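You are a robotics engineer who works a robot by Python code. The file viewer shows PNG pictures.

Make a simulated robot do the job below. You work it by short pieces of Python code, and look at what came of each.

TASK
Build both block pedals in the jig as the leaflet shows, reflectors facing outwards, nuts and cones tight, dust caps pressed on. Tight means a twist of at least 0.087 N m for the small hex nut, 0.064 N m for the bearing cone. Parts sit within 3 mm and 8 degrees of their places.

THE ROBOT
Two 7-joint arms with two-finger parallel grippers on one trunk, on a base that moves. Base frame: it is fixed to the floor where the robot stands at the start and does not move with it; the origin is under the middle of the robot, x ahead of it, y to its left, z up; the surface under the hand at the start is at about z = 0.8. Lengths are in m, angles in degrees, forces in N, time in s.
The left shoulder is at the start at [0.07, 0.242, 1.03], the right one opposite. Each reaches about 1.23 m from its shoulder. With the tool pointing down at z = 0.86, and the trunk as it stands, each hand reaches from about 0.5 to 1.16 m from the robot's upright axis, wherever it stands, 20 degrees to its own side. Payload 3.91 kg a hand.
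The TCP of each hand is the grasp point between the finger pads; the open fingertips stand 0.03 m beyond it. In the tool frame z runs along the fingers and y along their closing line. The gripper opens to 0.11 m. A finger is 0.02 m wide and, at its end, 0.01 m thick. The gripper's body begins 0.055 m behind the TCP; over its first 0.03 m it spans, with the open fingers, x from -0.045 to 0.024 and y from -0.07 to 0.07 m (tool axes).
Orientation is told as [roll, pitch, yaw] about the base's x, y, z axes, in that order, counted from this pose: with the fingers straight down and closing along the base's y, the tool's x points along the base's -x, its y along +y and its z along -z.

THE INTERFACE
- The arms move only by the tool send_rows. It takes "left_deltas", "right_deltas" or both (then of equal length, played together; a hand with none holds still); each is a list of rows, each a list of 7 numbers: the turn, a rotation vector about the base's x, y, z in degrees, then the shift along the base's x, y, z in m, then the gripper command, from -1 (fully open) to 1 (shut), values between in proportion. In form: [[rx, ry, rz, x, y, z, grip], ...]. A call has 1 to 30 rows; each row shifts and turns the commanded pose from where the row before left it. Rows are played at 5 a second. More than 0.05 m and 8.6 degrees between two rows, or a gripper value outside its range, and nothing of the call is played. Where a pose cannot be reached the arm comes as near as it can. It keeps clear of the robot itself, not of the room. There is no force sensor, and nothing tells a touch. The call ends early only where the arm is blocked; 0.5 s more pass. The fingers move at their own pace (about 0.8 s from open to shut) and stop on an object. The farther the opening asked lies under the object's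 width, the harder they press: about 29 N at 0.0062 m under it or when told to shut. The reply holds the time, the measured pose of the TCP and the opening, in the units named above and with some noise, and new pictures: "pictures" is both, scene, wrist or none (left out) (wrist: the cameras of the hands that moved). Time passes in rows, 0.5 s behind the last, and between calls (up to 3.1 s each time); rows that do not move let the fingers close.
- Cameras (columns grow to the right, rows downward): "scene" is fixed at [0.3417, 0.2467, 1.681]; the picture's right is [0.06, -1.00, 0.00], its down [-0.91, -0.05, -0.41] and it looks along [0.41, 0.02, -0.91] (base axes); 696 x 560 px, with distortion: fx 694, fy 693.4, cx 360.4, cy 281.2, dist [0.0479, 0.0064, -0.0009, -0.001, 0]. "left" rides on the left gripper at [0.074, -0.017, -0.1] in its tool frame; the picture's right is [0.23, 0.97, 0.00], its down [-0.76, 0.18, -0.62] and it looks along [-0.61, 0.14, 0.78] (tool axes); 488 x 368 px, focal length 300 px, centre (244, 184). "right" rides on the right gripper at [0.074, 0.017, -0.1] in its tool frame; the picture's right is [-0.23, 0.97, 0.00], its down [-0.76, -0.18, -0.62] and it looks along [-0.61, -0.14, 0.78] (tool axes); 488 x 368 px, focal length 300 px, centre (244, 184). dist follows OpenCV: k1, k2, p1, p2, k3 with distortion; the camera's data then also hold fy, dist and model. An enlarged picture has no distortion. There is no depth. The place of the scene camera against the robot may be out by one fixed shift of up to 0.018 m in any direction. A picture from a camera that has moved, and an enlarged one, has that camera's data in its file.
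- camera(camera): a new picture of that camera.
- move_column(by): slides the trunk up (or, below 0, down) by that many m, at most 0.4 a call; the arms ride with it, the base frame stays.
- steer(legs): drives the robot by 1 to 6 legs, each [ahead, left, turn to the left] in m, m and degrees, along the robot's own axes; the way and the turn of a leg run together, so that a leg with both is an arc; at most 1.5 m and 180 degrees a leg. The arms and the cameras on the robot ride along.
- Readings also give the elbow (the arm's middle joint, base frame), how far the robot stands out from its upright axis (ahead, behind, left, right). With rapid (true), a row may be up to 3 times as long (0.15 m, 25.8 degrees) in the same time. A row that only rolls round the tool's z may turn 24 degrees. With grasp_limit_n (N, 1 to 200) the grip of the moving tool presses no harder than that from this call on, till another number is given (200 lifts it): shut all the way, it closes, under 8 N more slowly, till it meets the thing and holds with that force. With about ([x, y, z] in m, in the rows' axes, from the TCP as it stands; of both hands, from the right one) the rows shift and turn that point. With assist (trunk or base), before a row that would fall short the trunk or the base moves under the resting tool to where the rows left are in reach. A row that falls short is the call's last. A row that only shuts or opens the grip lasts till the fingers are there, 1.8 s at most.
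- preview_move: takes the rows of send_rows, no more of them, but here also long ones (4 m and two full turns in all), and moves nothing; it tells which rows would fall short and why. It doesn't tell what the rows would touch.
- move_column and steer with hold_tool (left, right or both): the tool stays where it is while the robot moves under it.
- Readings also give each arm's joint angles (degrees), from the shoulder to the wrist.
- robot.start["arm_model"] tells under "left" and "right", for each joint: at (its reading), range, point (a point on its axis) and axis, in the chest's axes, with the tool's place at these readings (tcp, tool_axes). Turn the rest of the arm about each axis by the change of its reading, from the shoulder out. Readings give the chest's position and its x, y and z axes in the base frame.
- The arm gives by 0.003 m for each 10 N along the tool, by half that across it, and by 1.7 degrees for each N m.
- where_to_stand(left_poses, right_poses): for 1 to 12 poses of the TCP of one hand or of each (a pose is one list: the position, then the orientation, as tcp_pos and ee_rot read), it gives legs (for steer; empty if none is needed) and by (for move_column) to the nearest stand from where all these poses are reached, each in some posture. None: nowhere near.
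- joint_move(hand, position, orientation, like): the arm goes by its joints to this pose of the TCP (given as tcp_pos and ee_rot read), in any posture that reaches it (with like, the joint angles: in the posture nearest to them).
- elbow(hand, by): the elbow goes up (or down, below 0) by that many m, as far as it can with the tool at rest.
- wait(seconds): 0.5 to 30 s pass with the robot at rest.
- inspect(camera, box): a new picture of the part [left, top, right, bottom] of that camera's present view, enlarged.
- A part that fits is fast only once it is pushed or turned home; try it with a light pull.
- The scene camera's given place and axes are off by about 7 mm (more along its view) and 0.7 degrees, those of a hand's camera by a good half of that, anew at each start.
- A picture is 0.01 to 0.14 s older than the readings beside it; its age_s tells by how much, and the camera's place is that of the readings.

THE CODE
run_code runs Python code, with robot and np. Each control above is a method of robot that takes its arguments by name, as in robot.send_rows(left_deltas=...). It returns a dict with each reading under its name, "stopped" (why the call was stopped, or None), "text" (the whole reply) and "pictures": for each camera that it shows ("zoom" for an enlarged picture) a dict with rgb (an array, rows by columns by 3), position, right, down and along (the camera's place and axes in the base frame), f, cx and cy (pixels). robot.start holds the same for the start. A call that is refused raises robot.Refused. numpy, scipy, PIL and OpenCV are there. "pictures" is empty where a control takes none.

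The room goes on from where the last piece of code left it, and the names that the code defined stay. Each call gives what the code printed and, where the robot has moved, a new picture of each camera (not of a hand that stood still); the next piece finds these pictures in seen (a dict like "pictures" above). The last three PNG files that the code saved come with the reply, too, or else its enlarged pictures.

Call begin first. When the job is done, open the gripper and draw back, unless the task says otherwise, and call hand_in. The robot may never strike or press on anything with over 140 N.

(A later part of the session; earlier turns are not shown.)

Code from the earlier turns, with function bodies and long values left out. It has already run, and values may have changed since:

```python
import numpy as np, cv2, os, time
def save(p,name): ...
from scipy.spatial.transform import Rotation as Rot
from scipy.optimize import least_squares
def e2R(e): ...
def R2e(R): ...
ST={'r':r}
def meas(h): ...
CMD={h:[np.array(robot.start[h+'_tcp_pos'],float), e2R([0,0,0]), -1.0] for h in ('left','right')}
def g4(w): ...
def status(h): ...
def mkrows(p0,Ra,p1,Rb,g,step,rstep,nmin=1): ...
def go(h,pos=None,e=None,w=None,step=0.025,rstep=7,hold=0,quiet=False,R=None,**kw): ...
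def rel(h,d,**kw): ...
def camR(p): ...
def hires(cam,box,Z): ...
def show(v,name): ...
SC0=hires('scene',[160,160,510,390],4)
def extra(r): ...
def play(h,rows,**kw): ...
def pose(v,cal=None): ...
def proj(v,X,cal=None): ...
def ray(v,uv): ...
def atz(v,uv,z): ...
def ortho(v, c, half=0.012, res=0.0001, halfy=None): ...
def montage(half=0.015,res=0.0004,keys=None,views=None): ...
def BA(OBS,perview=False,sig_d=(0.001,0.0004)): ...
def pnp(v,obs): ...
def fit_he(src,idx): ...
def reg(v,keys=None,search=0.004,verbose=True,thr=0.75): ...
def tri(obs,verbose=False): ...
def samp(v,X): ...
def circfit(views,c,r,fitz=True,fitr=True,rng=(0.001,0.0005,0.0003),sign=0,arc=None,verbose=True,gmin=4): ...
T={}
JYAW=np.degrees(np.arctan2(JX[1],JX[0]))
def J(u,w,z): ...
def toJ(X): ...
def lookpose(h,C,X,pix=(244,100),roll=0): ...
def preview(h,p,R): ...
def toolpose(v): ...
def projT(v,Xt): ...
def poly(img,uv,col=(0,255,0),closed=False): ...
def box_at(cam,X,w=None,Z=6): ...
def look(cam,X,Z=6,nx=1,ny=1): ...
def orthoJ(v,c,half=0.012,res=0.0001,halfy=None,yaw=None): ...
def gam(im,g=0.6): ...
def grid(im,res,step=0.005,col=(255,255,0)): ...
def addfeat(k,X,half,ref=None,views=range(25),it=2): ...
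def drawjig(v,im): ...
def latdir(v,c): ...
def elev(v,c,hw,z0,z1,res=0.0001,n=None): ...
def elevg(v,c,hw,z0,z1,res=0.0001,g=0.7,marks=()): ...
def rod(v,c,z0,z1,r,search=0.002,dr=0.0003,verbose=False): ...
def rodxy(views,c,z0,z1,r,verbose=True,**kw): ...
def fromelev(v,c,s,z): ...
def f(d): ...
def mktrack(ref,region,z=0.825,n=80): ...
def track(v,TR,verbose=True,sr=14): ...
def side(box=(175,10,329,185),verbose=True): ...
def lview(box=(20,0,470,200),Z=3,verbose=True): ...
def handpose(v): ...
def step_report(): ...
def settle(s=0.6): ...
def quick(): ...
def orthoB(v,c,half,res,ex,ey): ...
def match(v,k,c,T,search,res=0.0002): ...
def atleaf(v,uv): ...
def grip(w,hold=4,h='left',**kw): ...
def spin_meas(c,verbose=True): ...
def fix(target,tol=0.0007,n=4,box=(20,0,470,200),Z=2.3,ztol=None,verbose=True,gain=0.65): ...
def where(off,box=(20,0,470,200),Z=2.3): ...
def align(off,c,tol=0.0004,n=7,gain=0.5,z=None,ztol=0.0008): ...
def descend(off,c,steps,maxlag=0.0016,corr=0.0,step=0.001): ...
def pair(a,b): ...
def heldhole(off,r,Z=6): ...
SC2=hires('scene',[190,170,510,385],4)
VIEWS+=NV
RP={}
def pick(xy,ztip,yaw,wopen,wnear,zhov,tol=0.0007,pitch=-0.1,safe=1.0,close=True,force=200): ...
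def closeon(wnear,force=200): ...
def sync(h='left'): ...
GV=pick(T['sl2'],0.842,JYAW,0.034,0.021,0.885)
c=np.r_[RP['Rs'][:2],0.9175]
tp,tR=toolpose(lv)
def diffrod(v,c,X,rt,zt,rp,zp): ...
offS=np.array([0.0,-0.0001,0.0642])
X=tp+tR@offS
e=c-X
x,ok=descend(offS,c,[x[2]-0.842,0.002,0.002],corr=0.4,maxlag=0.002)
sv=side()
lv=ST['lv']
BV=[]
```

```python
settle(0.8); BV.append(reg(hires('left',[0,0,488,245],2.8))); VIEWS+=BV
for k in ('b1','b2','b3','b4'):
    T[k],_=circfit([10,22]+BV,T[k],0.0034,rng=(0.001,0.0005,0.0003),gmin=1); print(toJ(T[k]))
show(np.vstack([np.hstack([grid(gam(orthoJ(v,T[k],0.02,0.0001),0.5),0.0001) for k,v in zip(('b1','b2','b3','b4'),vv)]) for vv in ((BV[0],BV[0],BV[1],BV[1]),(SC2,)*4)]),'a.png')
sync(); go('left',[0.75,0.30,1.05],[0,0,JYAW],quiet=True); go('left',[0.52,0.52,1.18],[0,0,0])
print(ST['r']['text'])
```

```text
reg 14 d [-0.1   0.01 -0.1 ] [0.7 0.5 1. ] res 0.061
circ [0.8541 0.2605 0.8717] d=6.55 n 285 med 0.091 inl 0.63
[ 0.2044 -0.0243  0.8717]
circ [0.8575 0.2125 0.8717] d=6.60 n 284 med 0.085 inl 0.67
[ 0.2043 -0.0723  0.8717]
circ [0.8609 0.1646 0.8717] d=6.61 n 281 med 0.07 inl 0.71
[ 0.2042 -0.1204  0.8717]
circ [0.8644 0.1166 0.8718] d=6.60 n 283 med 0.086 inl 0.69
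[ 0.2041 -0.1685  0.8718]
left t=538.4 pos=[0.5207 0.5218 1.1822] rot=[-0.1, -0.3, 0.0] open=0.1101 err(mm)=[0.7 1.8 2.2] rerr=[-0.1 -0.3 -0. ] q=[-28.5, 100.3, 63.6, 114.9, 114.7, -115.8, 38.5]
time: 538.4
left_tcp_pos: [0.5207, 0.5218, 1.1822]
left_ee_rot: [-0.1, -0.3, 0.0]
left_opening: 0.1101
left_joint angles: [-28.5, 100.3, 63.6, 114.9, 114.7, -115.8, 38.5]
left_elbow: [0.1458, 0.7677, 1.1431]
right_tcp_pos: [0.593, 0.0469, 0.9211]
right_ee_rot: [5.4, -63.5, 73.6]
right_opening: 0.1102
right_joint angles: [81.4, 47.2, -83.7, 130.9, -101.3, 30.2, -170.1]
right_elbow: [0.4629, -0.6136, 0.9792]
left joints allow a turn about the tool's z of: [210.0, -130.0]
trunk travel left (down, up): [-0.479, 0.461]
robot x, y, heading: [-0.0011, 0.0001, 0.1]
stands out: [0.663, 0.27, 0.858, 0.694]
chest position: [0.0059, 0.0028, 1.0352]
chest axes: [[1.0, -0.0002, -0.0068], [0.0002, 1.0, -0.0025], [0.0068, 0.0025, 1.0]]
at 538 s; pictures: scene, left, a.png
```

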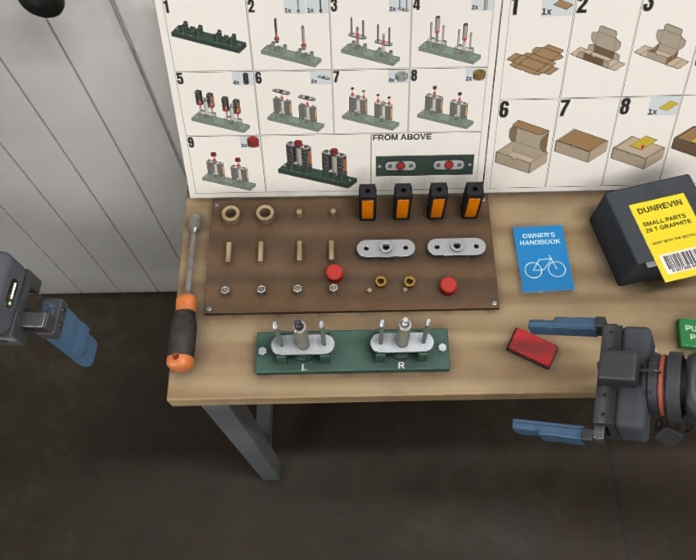

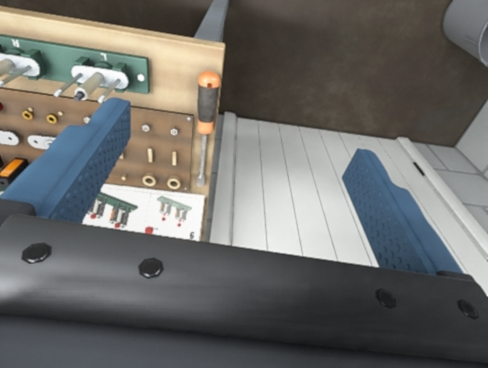

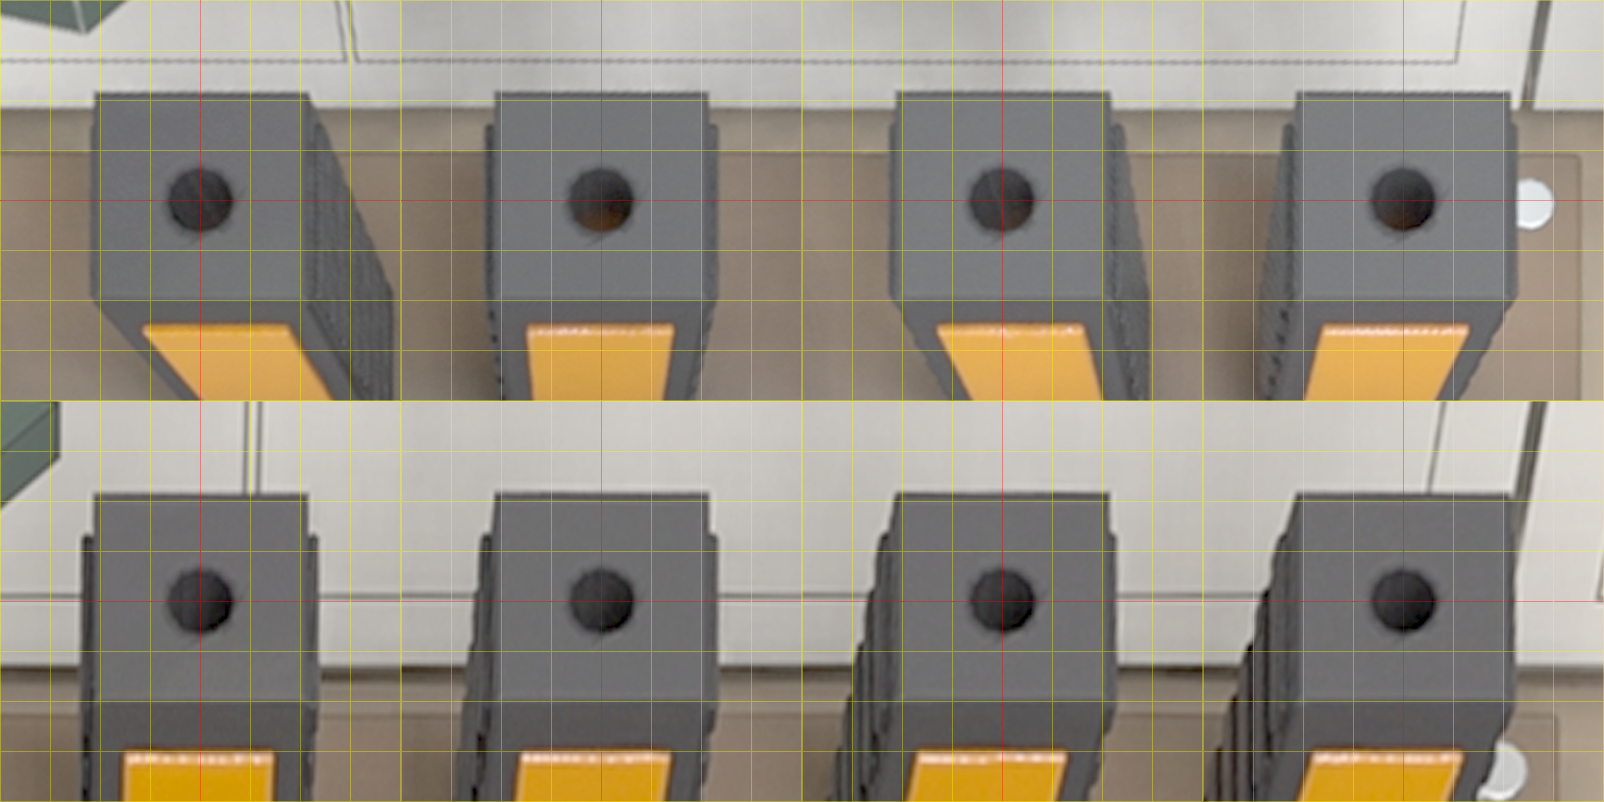

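```python
AM=robot.start['arm_model']
def FK(h,q):
    m=AM[h]; Tm=np.eye(4); pts=[]
    for i in range(7):
        a=np.array(m['axis'][i]); a=a/np.linalg.norm(a); p=np.array(m['point'][i]); pts.append(Tm[:3,:3]@p+Tm[:3,3])
        R=Rot.from_rotvec(a*np.radians(q[i]-m['at'][i])).as_matrix(); A=np.eye(4); A[:3,:3]=R; A[:3,3]=p-R@p; Tm=Tm@A
    C=np.array(ST['r']['chest axes']).T; cp=np.array(ST['r']['chest position'])
    return cp+C@(Tm[:3,:3]@np.array(m['tcp'])+Tm[:3,3]),C@Tm[:3,:3]@np.array(m['tool_axes']).T,np.array([cp+C@p for p in pts])
print(FK('left',ST['r']['left_joint angles'])[:2])
def IK(h,p,R,q0,ez=None):
    rg=np.array(AM[h]['range'])
    def f(q):
        a,b,pts=FK(h,q); out=list((a-p)*100)+list(Rot.from_matrix(b@R.T).as_rotvec()*20)+list((q-q0)*0.0005)
        if ez is not None: out.append((pts[3][2]-ez)*3)
        return out
    s=least_squares(f,np.clip(q0,rg[:,0]+1,rg[:,1]-1),bounds=(rg[:,0],rg[:,1])); return s.x,np.linalg.norm(s.fun[:6]),FK(h,s.x)[2][3]
for p in ([0.52,0.52,1.12],[0.644,0.33,0.94],[0.653,0.18,0.94],[0.865,0.115,0.87],[0.72,0.44,0.85]):
    for ez in (1.05,1.2):
        q,er,el=IK('left',np.array(p),e2R([0,0,4]),np.array([110,40,-90,115,105,-90,50.]),ez); print(p,q.round(0),round(er,3),el.round(2))
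```

```text
(array([0.5113, 0.5182, 1.1885]), array([[-1.    ,  0.    ,  0.0117],
       [ 0.    ,  1.    , -0.0005],
       [-0.0117, -0.0005, -1.    ]]))
[0.52, 0.52, 1.12] [ 122.   84.  -91.  118.  109. -115.   43.] 0.008 [0.15 0.77 1.09]
[0.52, 0.52, 1.12] [ 170.   80. -144.  118.  112. -107.   40.] 0.011 [0.12 0.77 1.15]
[0.644, 0.33, 0.94] [ 92.  65. -81. 119.  96. -99.  59.] 0.0 [0.33 0.71 1.05]
[0.644, 0.33, 0.94] [ 128.   61. -125.  119.  105.  -81.   56.] 0.0 [0.31 0.7  1.2 ]
[0.653, 0.18, 0.94] [ 91.  50. -80. 119.  96. -99.  74.] 0.0 [0.45 0.63 1.05]
[0.653, 0.18, 0.94] [ 117.   48. -111.  119.  105.  -81.   70.] 0.0 [0.42 0.62 1.2 ]
[0.865, 0.115, 0.87] [ 92.  32. -90.  87.  91. -91.  58.] 0.0 [0.54 0.5  1.05]
[0.865, 0.115, 0.87] [ 111.   28. -120.   87.  111.  -72.   55.] 0.0 [0.53 0.46 1.2 ]
[0.72, 0.44, 0.85] [ 94.  67. -94. 107.  91. -89.  43.] 0.0 [0.31 0.73 1.05]
[0.72, 0.44, 0.85] [ 128.   59. -140.  107.  104.  -70.   41.] 0.0 [0.32 0.69 1.2 ]
at 538 s; pictures: none, as the robot has not moved
```

```python
sync(); go('left',[0.54,0.50,1.10],[0,0,0],quiet=True)
q,er,el=IK('left',np.array([0.56,0.47,1.08]),e2R([0,0,4]),np.array([110,70,-90,115,105,-100,50.]),1.12); print(q,er,el)
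r=robot.joint_move(hand='left',position=[0.56,0.47,1.08],orientation=[0,0,4],like=[float(x) for x in q]); ST['r']=r; print(r['text'])
settle(1.0); CMD['left'][0],CMD['left'][1]=meas('left')[0],e2R([0,0,4])
```

```text
[ 129.5055   78.6687 -105.7065  119.3487  108.3515 -106.2223   46.2713] 4.9450546244681604e-05 [0.184  0.7642 1.1194]
time: 550.7
left_tcp_pos: [0.5607, 0.4714, 1.0803]
left_ee_rot: [0.1, -0.1, 3.9]
left_opening: 0.1101
left_joint angles: [122.6, 79.4, -96.8, 120.5, 108.1, -108.3, 47.5]
left_elbow: [0.1867, 0.7664, 1.1048]
right_tcp_pos: [0.5931, 0.0468, 0.921]
right_ee_rot: [5.4, -63.5, 73.6]
right_opening: 0.1102
right_joint angles: [80.9, 47.1, -83.3, 131.0, -101.5, 30.5, -170.1]
right_elbow: [0.458, -0.6153, 0.9784]
trunk travel left (down, up): [-0.479, 0.461]
robot x, y, heading: [-0.0011, 0.0001, 0.1]
stands out: [0.663, 0.27, 0.854, 0.694]
chest position: [0.0071, 0.0015, 1.0365]
chest axes: [[1.0, 0.0, -0.0074], [0.0, 1.0, -0.002], [0.0074, 0.002, 1.0]]
at 552 s; pictures: scene, left
```

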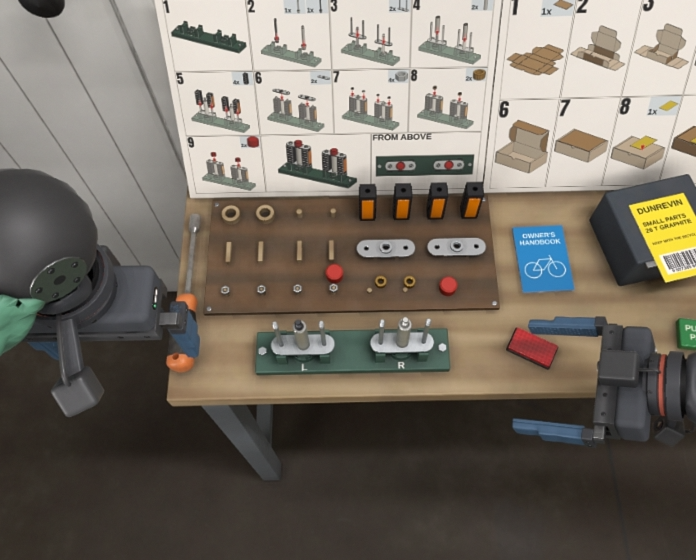

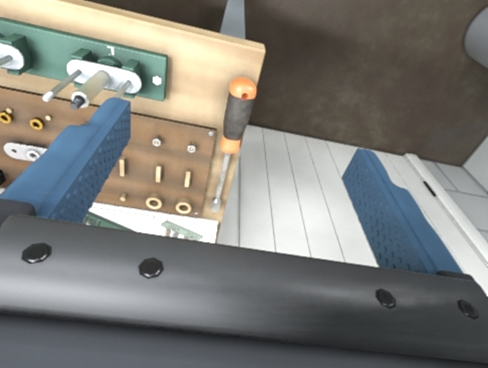

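```python
def scene(box=(255,290,455,385),Z=6):
    v=hires('scene',list(box),Z); v['d']=SC0['d']; return v
def survey(keys,views,z=(0.904,0.911)):
    for k in keys:
        print(k,end=' '); RP[k]=rodxy(views,RP[k],*z,0.0036 if k[1]=='s' else 0.0029,search=0.0015)
sc=scene(); show(sc,'c.png')
NV=[]
for p,yw in ((J(-0.01,0.03,1.02),-40),(J(-0.01,-0.03,1.02),40)):
    go('left',p,[0,0,JYAW+yw],w=0.11); settle(0.8); NV.append(reg(hires('left',[0,0,488,245],2.8)))
survey(['La','Lb','Ra','Rb'],NV+[sc],(0.885,0.90))
sync()
GV=pick(T['b1'],0.845,JYAW,0.040,0.029,0.886,safe=1.0); tp,tR=toolpose(GV)
def blockhole(v,Xg):
    z6=look('left',Xg,6); z6['d']=np.r_[Rot.from_matrix(pose(v)[1]@pose(z6)[1].T).as_rotvec(),pose(v)[0]-pose(z6)[0]]
    hc,_=circfit([z6],Xg,0.0033,fitz=False,rng=(0.0015,0.0006,0.0003),gmin=1); tp,tR=toolpose(v); return tR.T@(hc-tp)
oT=blockhole(GV,T['b1']); print('top hole in tool',oT*1000); oB=oT+tR.T@np.array([0,0,-0.064])
G6=hires('left',[170,70,324,240],6)
rel('left',[0,0,0.018],step=0.004,quiet=True); rel('left',[0,0,0.13],step=0.02,quiet=True); sync()
c=np.r_[RP['La'][:2],0.9135]
go('left',[0.75,0.33,1.025],step=0.02,quiet=True); go('left',[c[0],c[1],1.02],[0,-0.1,JYAW-90],step=0.02); settle(0.8)
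H6=hires('left',[170,70,324,240],6); lv=lview(); tp,tR=toolpose(lv); print(blockhole(lv,tp+tR@oT)*1000)
def boxdraw(v,oT,oB):
    im=gam(v['img'],0.6)
    for o in (oT,oB): poly(im,projT(v,[o+[a,b,0] for a,b in ((0.0102,0.0107),(0.0102,-0.0107),(-0.0107,-0.0107),(-0.0107,0.0107))]),(0,255,0),True)
    return im
show(np.hstack([boxdraw(G6,oT,oB),boxdraw(H6,oT,oB)]),'b.png')
```

```text
left t=554.4 pos=[0.6359 0.2966 1.0233] rot=[0.0, 0.0, -36.0] open=0.1101 err(mm)=[-0.4 -2.3  3.3] rerr=[ 0.   0.  -0.2] q=[114.8, 61.1, -97.0, 119.2, 107.3, -96.8, 22.5]
reg 27 d [-0.01  0.08  0.01] [ 0.4 -0.2  1. ] res 0.028
left t=558.1 pos=[0.6412 0.2382 1.021 ] rot=[0.0, 0.3, 44.0] open=0.1101 err(mm)=[ 0.5 -0.9  1. ] rerr=[-0.2  0.2 -0.2] q=[119.2, 54.9, -103.0, 119.1, 109.7, -91.6, 106.6]
reg 20 d [ 0.07 -0.1   0.01] [-0.9  1.2 -0.4] res 0.064
La rodxy [0.642  0.3589] J [ 0.06 89.39] res [ 0.04 -0.   -0.04] d [5.85, 5.55, 5.8] sc [0.45, 0.34, 0.59]
Lb rodxy [0.6459 0.3049] J [-0.01 35.3 ] res [ 0.03  0.01 -0.03] d [5.75, 6.0, 5.75] sc [0.2, 0.6, 0.64]
Ra rodxy [0.6512 0.234 ] J [  0.11 -35.89] res [ 0.04  0.03 -0.05] d [5.8, 5.85, 5.75] sc [0.45, 0.51, 0.57]
Rb rodxy [0.6552 0.18  ] J [  0.18 -89.97] res [ 0.02  0.04 -0.05] d [5.65, 5.85, 5.7] sc [0.72, 1.1, 0.37]
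  fix err mm [-1.23  1.45 -1.66] feat 5 rot [-0.33 -0.05  4.49]
  fix err mm [-0.36  0.77  0.  ] feat 4 rot [-0.27 -0.07  4.51]
  fix err mm [ 0.67  1.06 -2.89] feat 2 rot [-0.37 -0.01  4.52]
  fix err mm [ 0.04 -0.37 -0.26] feat 2 rot [-0.39 -0.1   4.48]
opening 0.0293
opening 0.024
opening 0.0231
reg 2 d [-0.01 -0.01 -0.02] [ 1.1 -0.7 -0.7] res 0.024
grasp tcp [0.8543 0.2608 0.8753] [-0.1361 -0.2296  4.0373]
circ [0.854  0.2605 0.8717] d=6.42 n 71 med 0.034 inl 0.95
top hole in tool [ 0.2624 -0.2782  3.5498]
left t=583.1 pos=[0.6433 0.3589 1.0205] rot=[-0.1, -0.2, -85.5] open=0.0231 err(mm)=[1.3 0.  0.5] rerr=[-0.1  0.1  0.3] q=[112.0, 66.2, -94.4, 117.3, 105.0, -99.4, -33.6]
reg 13 d [ 0.11 -0.06 -0.01] [ 1.1 -1.3  0.4] res 0.047
circ [0.6442 0.358  1.0178] d=6.39 n 72 med 0.028 inl 1.00
[ 0.2767 -0.2691  3.5497]
at 584 s; pictures: scene, left, c.png, a.png, b.png
```

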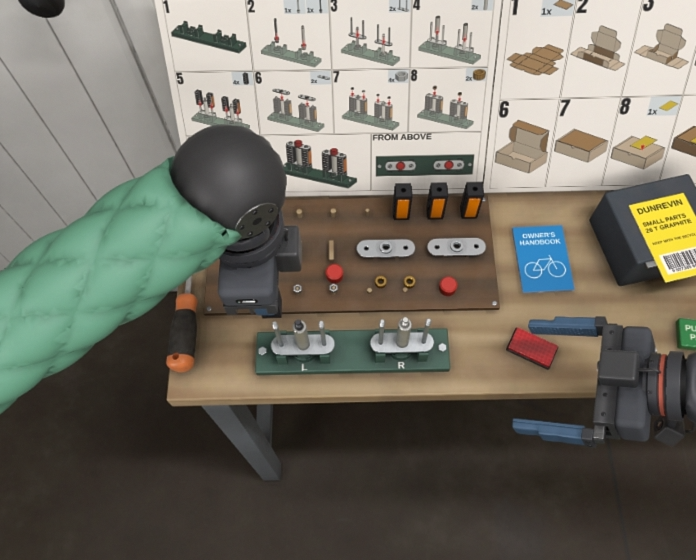

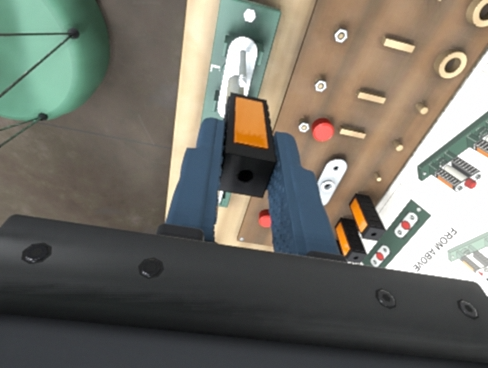

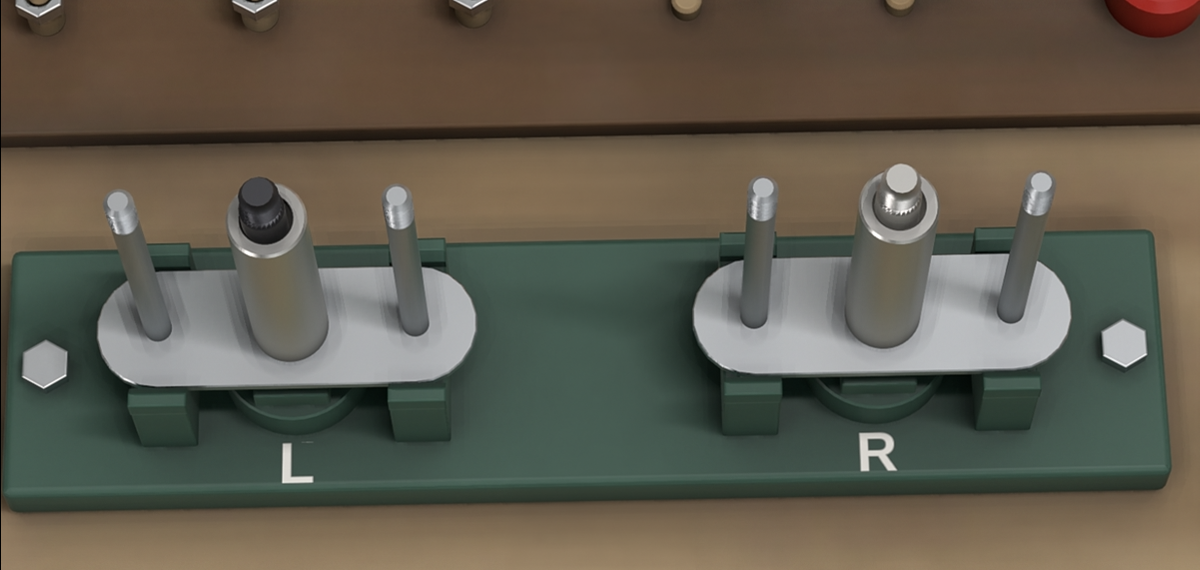

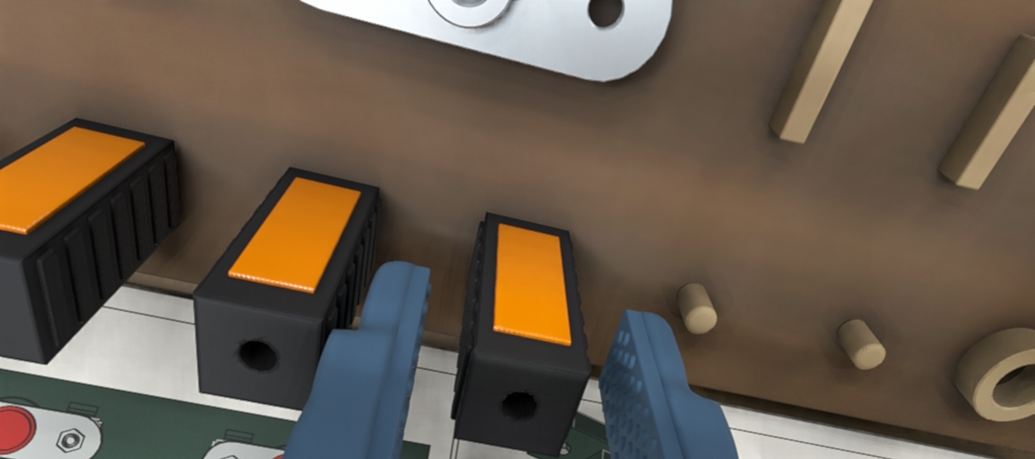

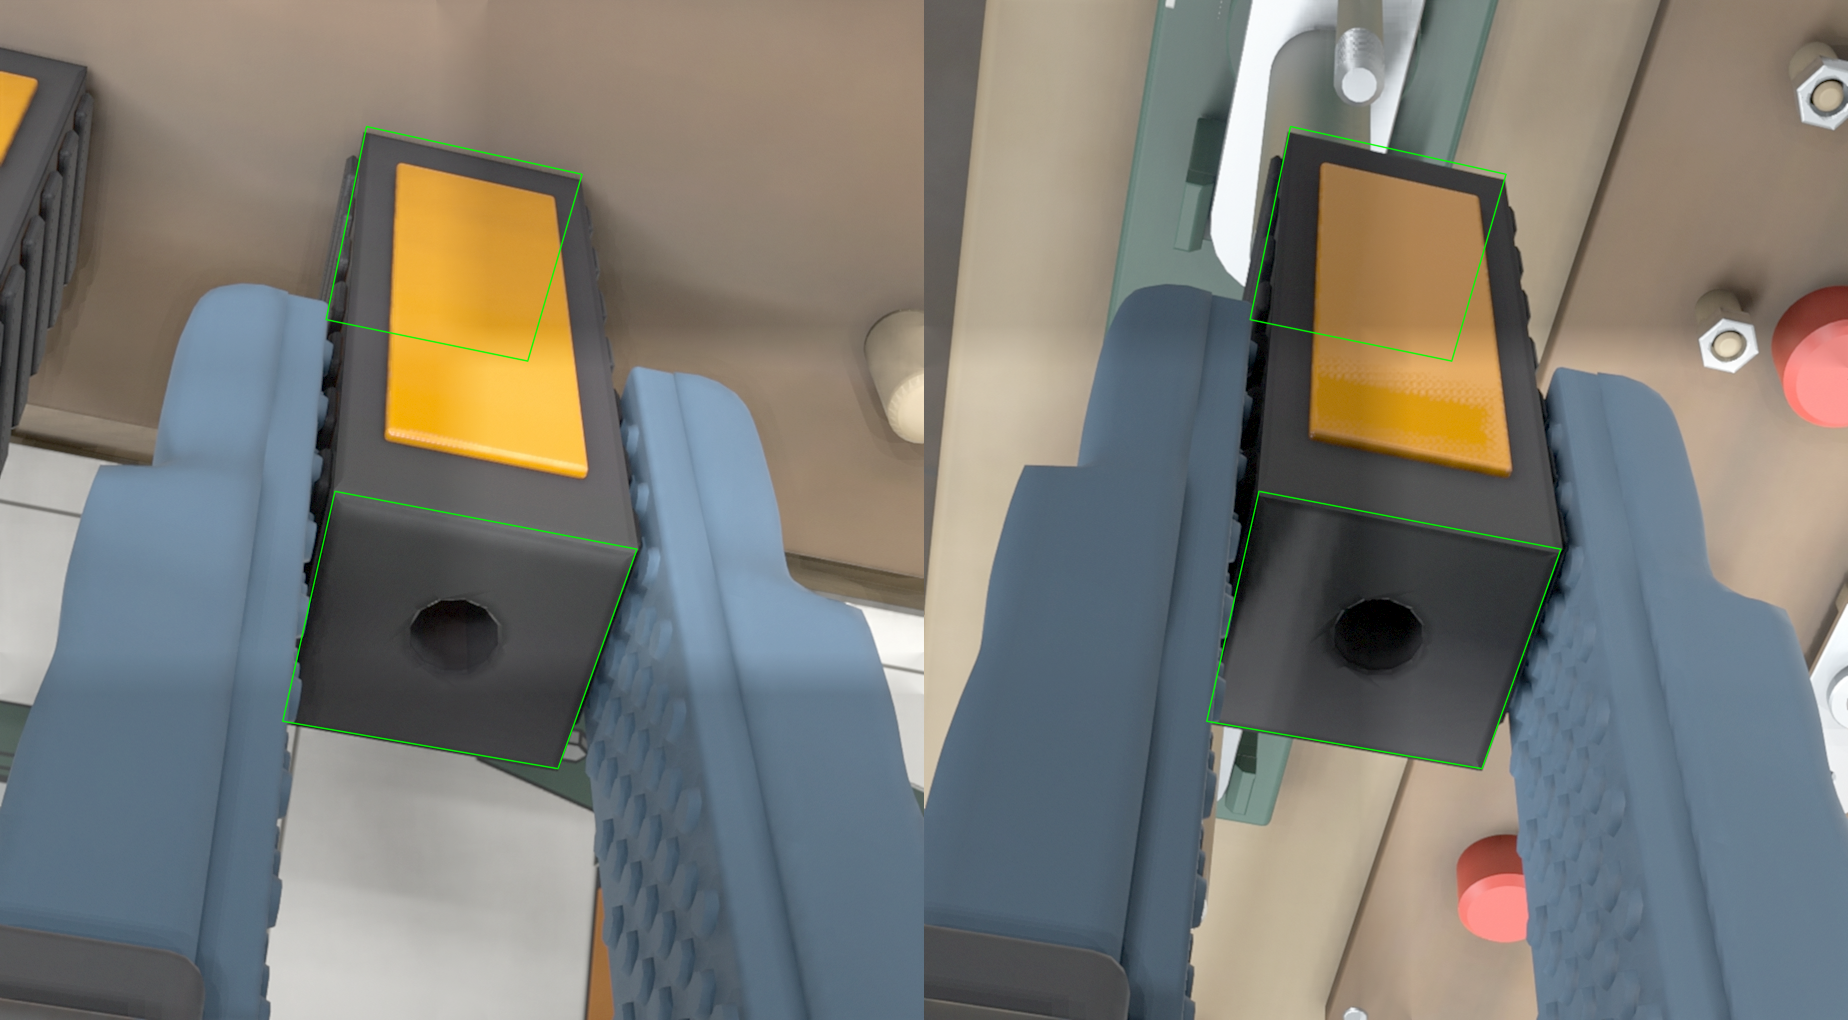

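```python
def samepose(v,ref): v['d']=np.r_[Rot.from_matrix(pose(ref)[1]@pose(dict(v,d=np.zeros(6)))[1].T).as_rotvec(),pose(ref)[0]-pose(dict(v,d=np.zeros(6)))[0]]; return v
samepose(H6,lv); tip,_=circfit([H6],np.r_[c[:2],0.9137],0.002,fitz=False,rng=(0.0008,0.0004,0.0002)); print('tip - c',(tip-c)*1000)
X=tp+tR@oB; print(X)
e=c-X; rel('left',[e[0]*0.7,e[1]*0.7,0.9215-X[2]],step=0.005,quiet=True)
x,R,k=where(oB); lv=ST['lv']; sv=side((175,30,329,205)); sc=scene((255,265,371,358)); print(x,(x-c)*1000,R2e(R))
def boxW(v,o,R_,p_):
    return proj(v,[p_+R_@(o+[a,b,0]) for a,b in ((0.0102,0.0107),(0.0102,-0.0107),(-0.0107,-0.0107),(-0.0107,0.0107))])
def overlay(v,c,hw,z0,z1,res,polys,g=0.6):
    w=dict(v); im=v['img'].copy()
    im=elevg(v,c,hw,z0,z1,res,g); n=latdir(v,c); P,_=pose(v); m=np.array([-n[1],n[0],0])
    for Q in polys:
        Q=np.array(Q); t=((np.r_[c[:2],0]-P)@m)/((Q-P)@m); Y=P+(Q-P)*t[:,None]
        poly(im,np.stack([((Y-np.r_[c[:2],0])@n)/res+round(hw/res),(z1-Y[:,2])/res],1),(0,255,0),True)
    return im
def ring(c,r): th=np.linspace(0,2*np.pi,36); return np.array(c)+r*np.stack([np.cos(th),np.sin(th),0*th],1)
def blockpolys(lv):
    tp,tR=toolpose(lv); return [[tp+tR@(oB+[a,b,0]) for a,b in ((0.0102,0.0107),(0.0102,-0.0107),(-0.0107,-0.0107),(-0.0107,0.0107))],ring(tp+tR@oB,0.0033),ring(c,0.002)]
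show(np.hstack([overlay(v,c,0.022,0.885,0.95,0.00007,blockpolys(lv)) for v in (sv,sc)]),'b.png')
```

```text
circ [0.6421 0.3587 0.9137] d=4.04 n 72 med 0.023 inl 0.99
tip - c [ 0.1384 -0.2073  0.2   ]
[0.6442 0.3579 0.9538]
track 30 [ 0.02 -0.05  0.01] [0.06 0.67 0.12] res px 0.34
[0.6415 0.3579 0.9211] [-0.501  -0.9885  7.6187] [ -0.1076  -0.2412 -85.5182]
at 586 s; pictures: scene, left, b.png
```

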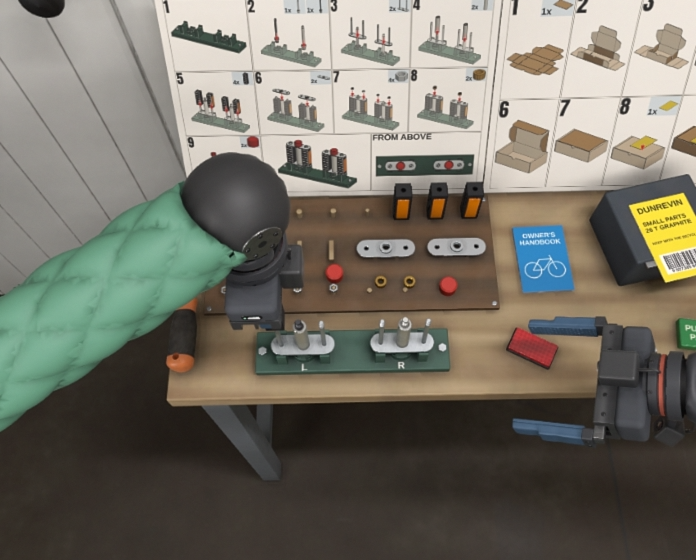

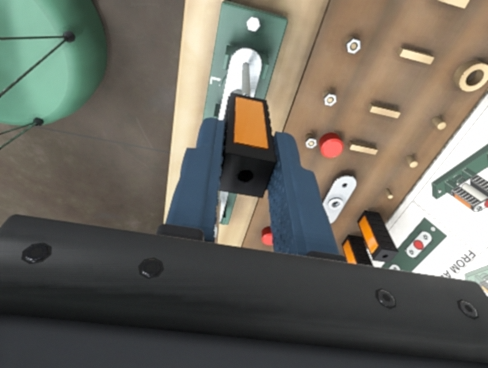

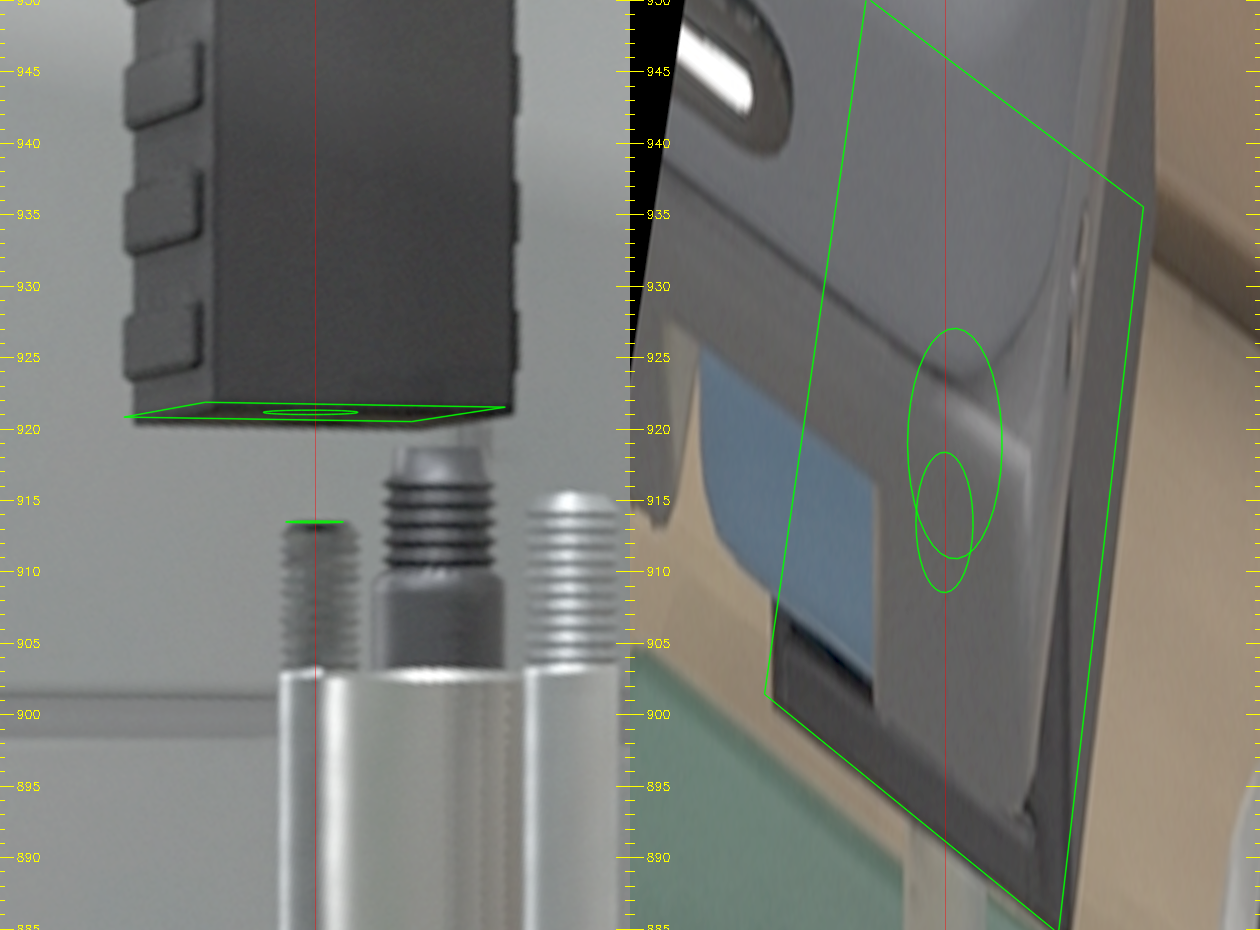

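```python
oB=oB+[-0.0004,0.0003,0.0004]; print(oB*1000,oT*1000)
def seat_block(oB,c):
    x,R,k=where(oB); e=c-x
    rel('left',[e[0]*0.6,e[1]*0.6,0.9162-x[2]],step=0.0015,quiet=True)
    x,ok=align(oB,c,0.00045,n=9,gain=0.45)
    assert np.linalg.norm((x-c)[:2])<0.0007
    x,ok=descend(oB,c,[x[2]-0.9135,0.002,0.002,0.003,0.004],corr=0.3,maxlag=0.002); assert ok
    x,ok=descend(oB,c,[0.010,0.014,0.016,0.016],corr=0.4,step=0.002,maxlag=0.0025); assert ok
    x,ok=descend(oB,c,[x[2]-0.842,0.002,0.002],corr=0.4,maxlag=0.002)
    sv=side(); lv=ST['lv']
    show(np.hstack([elevg(sv,c,0.03,0.825,0.925,0.00012,0.55),elevg(lv,c,0.03,0.80,0.90,0.00012)]),'b.png')
    return x
x=seat_block(oB,c)
```

```text
[ 0.1189  0.1737 67.9491] [ 0.2624 -0.2782  3.5498]
  align err [-0.25  0.47  0.  ] z 0.9176 rot [ -0.1   -0.24 -85.52] feat 10
  align err [-0.24  0.45  0.  ] z 0.9175 rot [ -0.1   -0.25 -85.52] feat 10
  align err [-0.25  0.47  0.  ] z 0.9176 rot [ -0.1   -0.24 -85.52] feat 10
  align err [-0.31 -0.45  0.  ] z 0.9166 rot [ -0.08  -0.25 -85.52] feat 10
  align err [-0.31 -0.45  0.  ] z 0.9166 rot [ -0.08  -0.25 -85.52] feat 10
  align err [-0.42  0.64  0.  ] z 0.9168 rot [ -0.06  -0.22 -85.51] feat 10
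  align err [ 0.27 -0.3   0.  ] z 0.9171 rot [ -0.16  -0.23 -85.54] feat 10
  down z 0.9139 lag 0.4 err [-0.17 -0.71] rot [ -0.12  -0.21 -85.54] feat 10
  down z 0.9109 lag -0.6 err [ 0.48 -0.12] rot [ -0.08  -0.32 -85.51] feat 9
  down z 0.9096 lag 0.1 err [ 0.32 -0.4 ] rot [ -0.08  -0.27 -85.51] feat 9
  down z 0.9066 lag 0.1 err [0.01 0.68] rot [ -0.07  -0.24 -85.52] feat 9
  down z 0.9010 lag -1.5 err [0.22 0.84] rot [ -0.05  -0.27 -85.5 ] feat 8
  down z 0.8915 lag 0.4 err [ 1.54 -0.42] rot [ -0.06  -0.31 -85.52] feat 8
  down z 0.8772 lag 0.2 err [-0.62 -0.21] rot [ -0.06  -0.26 -85.51] feat 8
  down z 0.8612 lag 0.1 err [ 0.11 -0.58] rot [ -0.11  -0.3  -85.51] feat 7
  down z 0.8442 lag -0.9 err [-0.65  0.19] rot [ -0.08  -0.27 -85.48] feat 6
  down z 0.8421 lag 0.1 err [-0.05 -0.23] rot [ -0.05  -0.24 -85.5 ] feat 5
  down z 0.8410 lag 0.9 err [ 0.51 -0.37] rot [ -0.03  -0.3  -85.49] feat 4
  down z 0.8391 lag 1.0 err [ 0.44 -0.05] rot [ -0.06  -0.24 -85.49] feat 4
track 34 [ 0.03 -0.08  0.01] [0.01 0.62 0.06] res px 0.3
at 617 s; pictures: scene, left, b.png
```

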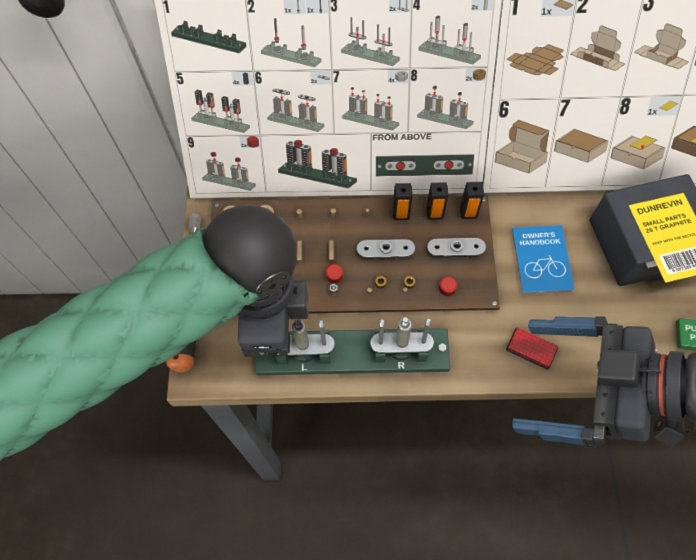

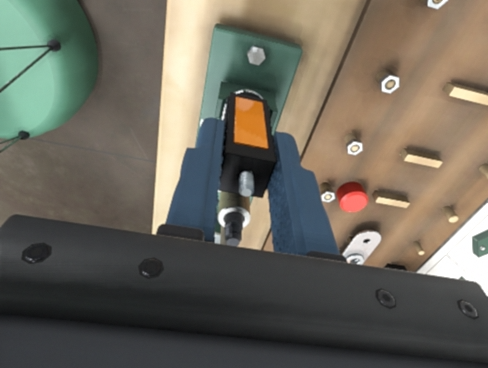

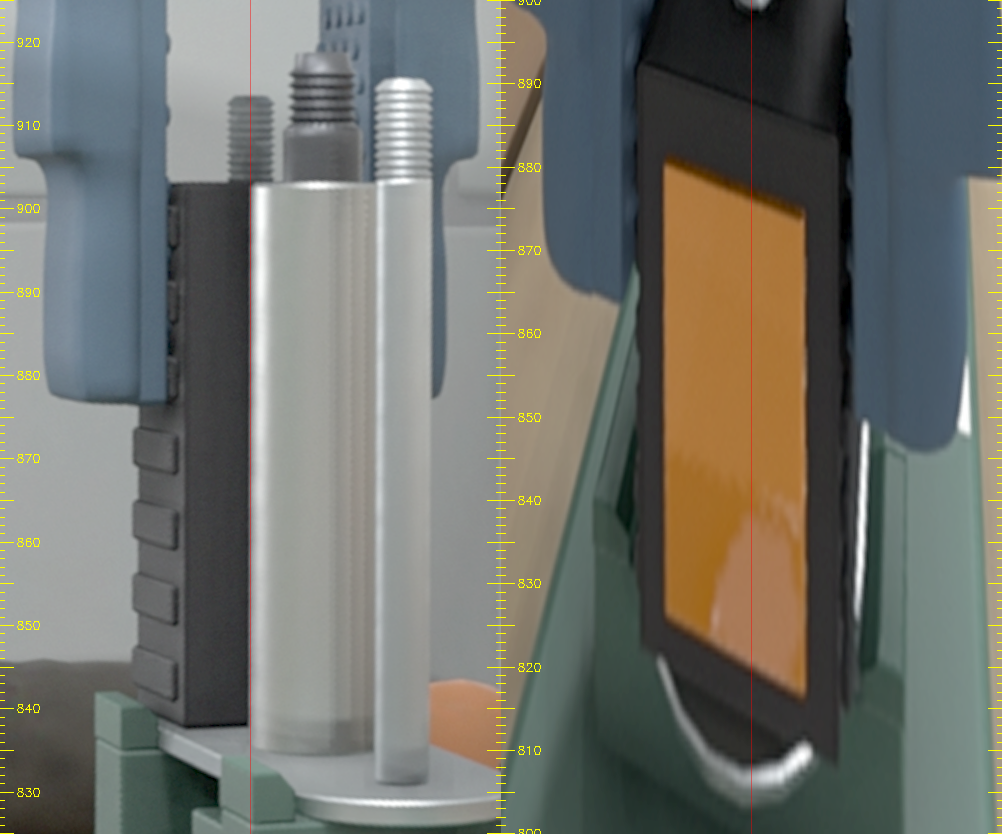

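```python
def release_block():
    x,ok=descend(oB,c,[0.0008],corr=0.3)
    grip(0.028,hold=3); grip(0.042,hold=3)
    rel('left',[0,0,0.085],step=0.01,quiet=True); sync()
release_block()
SC3=scene((280,170,500,300),4); show(SC3,'c.png')
n0=len(VIEWS)
for p,yw in ((J(0.12,0.04,1.0),-45),(J(0.14,-0.02,1.0),0),(J(0.18,-0.05,0.98),30)):
    go('left',p,[0,0,JYAW+yw],w=0.11,quiet=True); settle(0.8); VIEWS.append(reg(hires('left',[0,0,488,245],2.8)))
for k,w in (('pg1',0.0717),('pg2',0.0237),('pg3',-0.0243)):
    cc,_=circfit([SC3]+VIEWS[n0:],J(0.2044,w,0.819),0.003 if k!='pg3' else 0.0022,rng=(0.0015,0.0007,0.0003),gmin=1.5); addfeat(k,cc,0.005,ref=SC3,views=range(n0,n0+3))
sync()
def fetch_block(k,stud,dyaw):
    global oT,oB,c,lv
    GV=pick(T[k],0.845,JYAW-0.2,0.040,0.029,0.886,safe=0.98); tp,tR=toolpose(GV)
    oT=blockhole(GV,T[k]); print('top hole in tool',oT*1000); oB=np.array([oT[0]-0.0002,0.0001,oT[2]+0.0644])
    G6=hires('left',[170,70,324,240],6)
    rel('left',[0,0,0.018],step=0.004,quiet=True); rel('left',[0,0,0.13],step=0.02,quiet=True); sync()
    c=np.r_[RP[stud][:2],0.9135]
    go('left',[0.75,c[1],1.025],step=0.02,quiet=True); go('left',[c[0],c[1],1.02],[0,0,JYAW+dyaw],step=0.02); settle(0.8)
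    lv=lview(); H6=samepose(hires('left',[170,60,324,230],6),lv); tp,tR=toolpose(lv); print(blockhole(lv,tp+tR@oT)*1000)
    show(np.hstack([boxdraw(G6,oT,oB),boxdraw(H6,oT,oB)]),'c.png')
    tip,_=circfit([H6],np.r_[c[:2],0.9137],0.002,fitz=False,rng=(0.0012,0.0005,0.0002)); print('tip - c',(tip-c)*1000)
    X=tp+tR@oB; e=c-X; rel('left',[e[0]*0.7,e[1]*0.7,0.9215-X[2]],step=0.005,quiet=True)
    x,R,k=where(oB); lv=ST['lv']; sv=side((175,30,329,205)); u=box_at('scene',c); sc=scene((u[0]-58,u[1]-45,u[0]+58,u[1]+48)); print(x,(x-c)*1000,R2e(R))
    show(np.hstack([overlay(v,c,0.022,0.885,0.95,0.00007,blockpolys(lv)) for v in (sv,sc)]),'b.png')
    return tip
tip=fetch_block('b2','Lb',90)
```

```text
down z 0.8390 lag 0.7 err [ 0.41 -0.  ] rot [ -0.05  -0.19 -85.5 ] feat 4
opening 0.0283
opening 0.0421
reg 27 d [ 0.02 -0.01 -0.09] [ 1.1 -1.   0.2] res 0.079
reg 30 d [-0.03  0.01 -0.05] [-0.   1.  -0.5] res 0.054
reg 23 d [-0.05 -0.   -0.08] [ 0.3 -0.2 -0.8] res 0.048
circ [0.8471 0.3564 0.8209] d=7.96 n 282 med 0.104 inl 0.57
pg1 [0.2039 0.0719 0.8212] 3 0.00012
circ [0.8504 0.3083 0.8211] d=7.87 n 276 med 0.093 inl 0.63
pg2 [0.204  0.0237 0.8212] 4 0.0001
circ [0.8539 0.2604 0.8211] d=5.17 n 277 med 0.092 inl 0.63
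pg3 [ 0.2039 -0.0244  0.8211] 3 0.0001
  fix err mm [-1.    1.27 -1.49] feat 7 rot [-0.31  0.11  3.96]
  fix err mm [-0.15  1.29 -1.79] feat 7 rot [-0.26  0.13  3.99]
  fix err mm [ 2.03 -0.17 -1.28] feat 5 rot [-0.3   0.06  4.08]
  fix err mm [ 1.04 -0.16 -0.52] feat 4 rot [-0.25  0.06  3.98]
  fix err mm [ 0.08  0.59 -0.78] feat 4 rot [-0.29  0.01  3.9 ]
opening 0.0296
opening 0.0238
opening 0.0234
reg 4 d [-0.04  0.02 -0.07] [ 0.3 -0.5 -0.2] res 0.094
grasp tcp [0.8573 0.2121 0.8757] [-0.3816 -0.2261  3.891 ]
circ [0.8575 0.2119 0.8717] d=6.45 n 72 med 0.036 inl 0.96
top hole in tool [-0.0956 -0.2262  4.0892]
sync [-1.9 -3.5  1.7]
left t=653.9 pos=[0.646  0.3073 1.0173] rot=[-0.1, 0.2, 94.2] open=0.0234 err(mm)=[ 0.1  2.3 -2.7] rerr=[-0.2 -0.1  0. ] q=[120.1, 61.0, -104.8, 118.2, 107.8, -93.3, 150.3]
reg 11 d [ 0.04 -0.06 -0.04] [-0.1  1.8  1.4] res 0.072
circ [0.6462 0.3082 1.0126] d=6.51 n 70 med 0.042 inl 0.83
[-0.1085 -0.2338  4.0891]
circ [0.6462 0.3055 0.9137] d=3.96 n 71 med 0.03 inl 0.99
tip - c [0.3085 0.5569 0.2   ]
track 28 [ 0.03 -0.04  0.01] [0.17 0.7  0.12] res px 0.38
[0.6465 0.307  0.9219] [0.6633 2.0838 8.4211] [ 0.005   0.1839 94.247 ]
at 657 s; pictures: scene, left, a.png, c.png, b.png
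```

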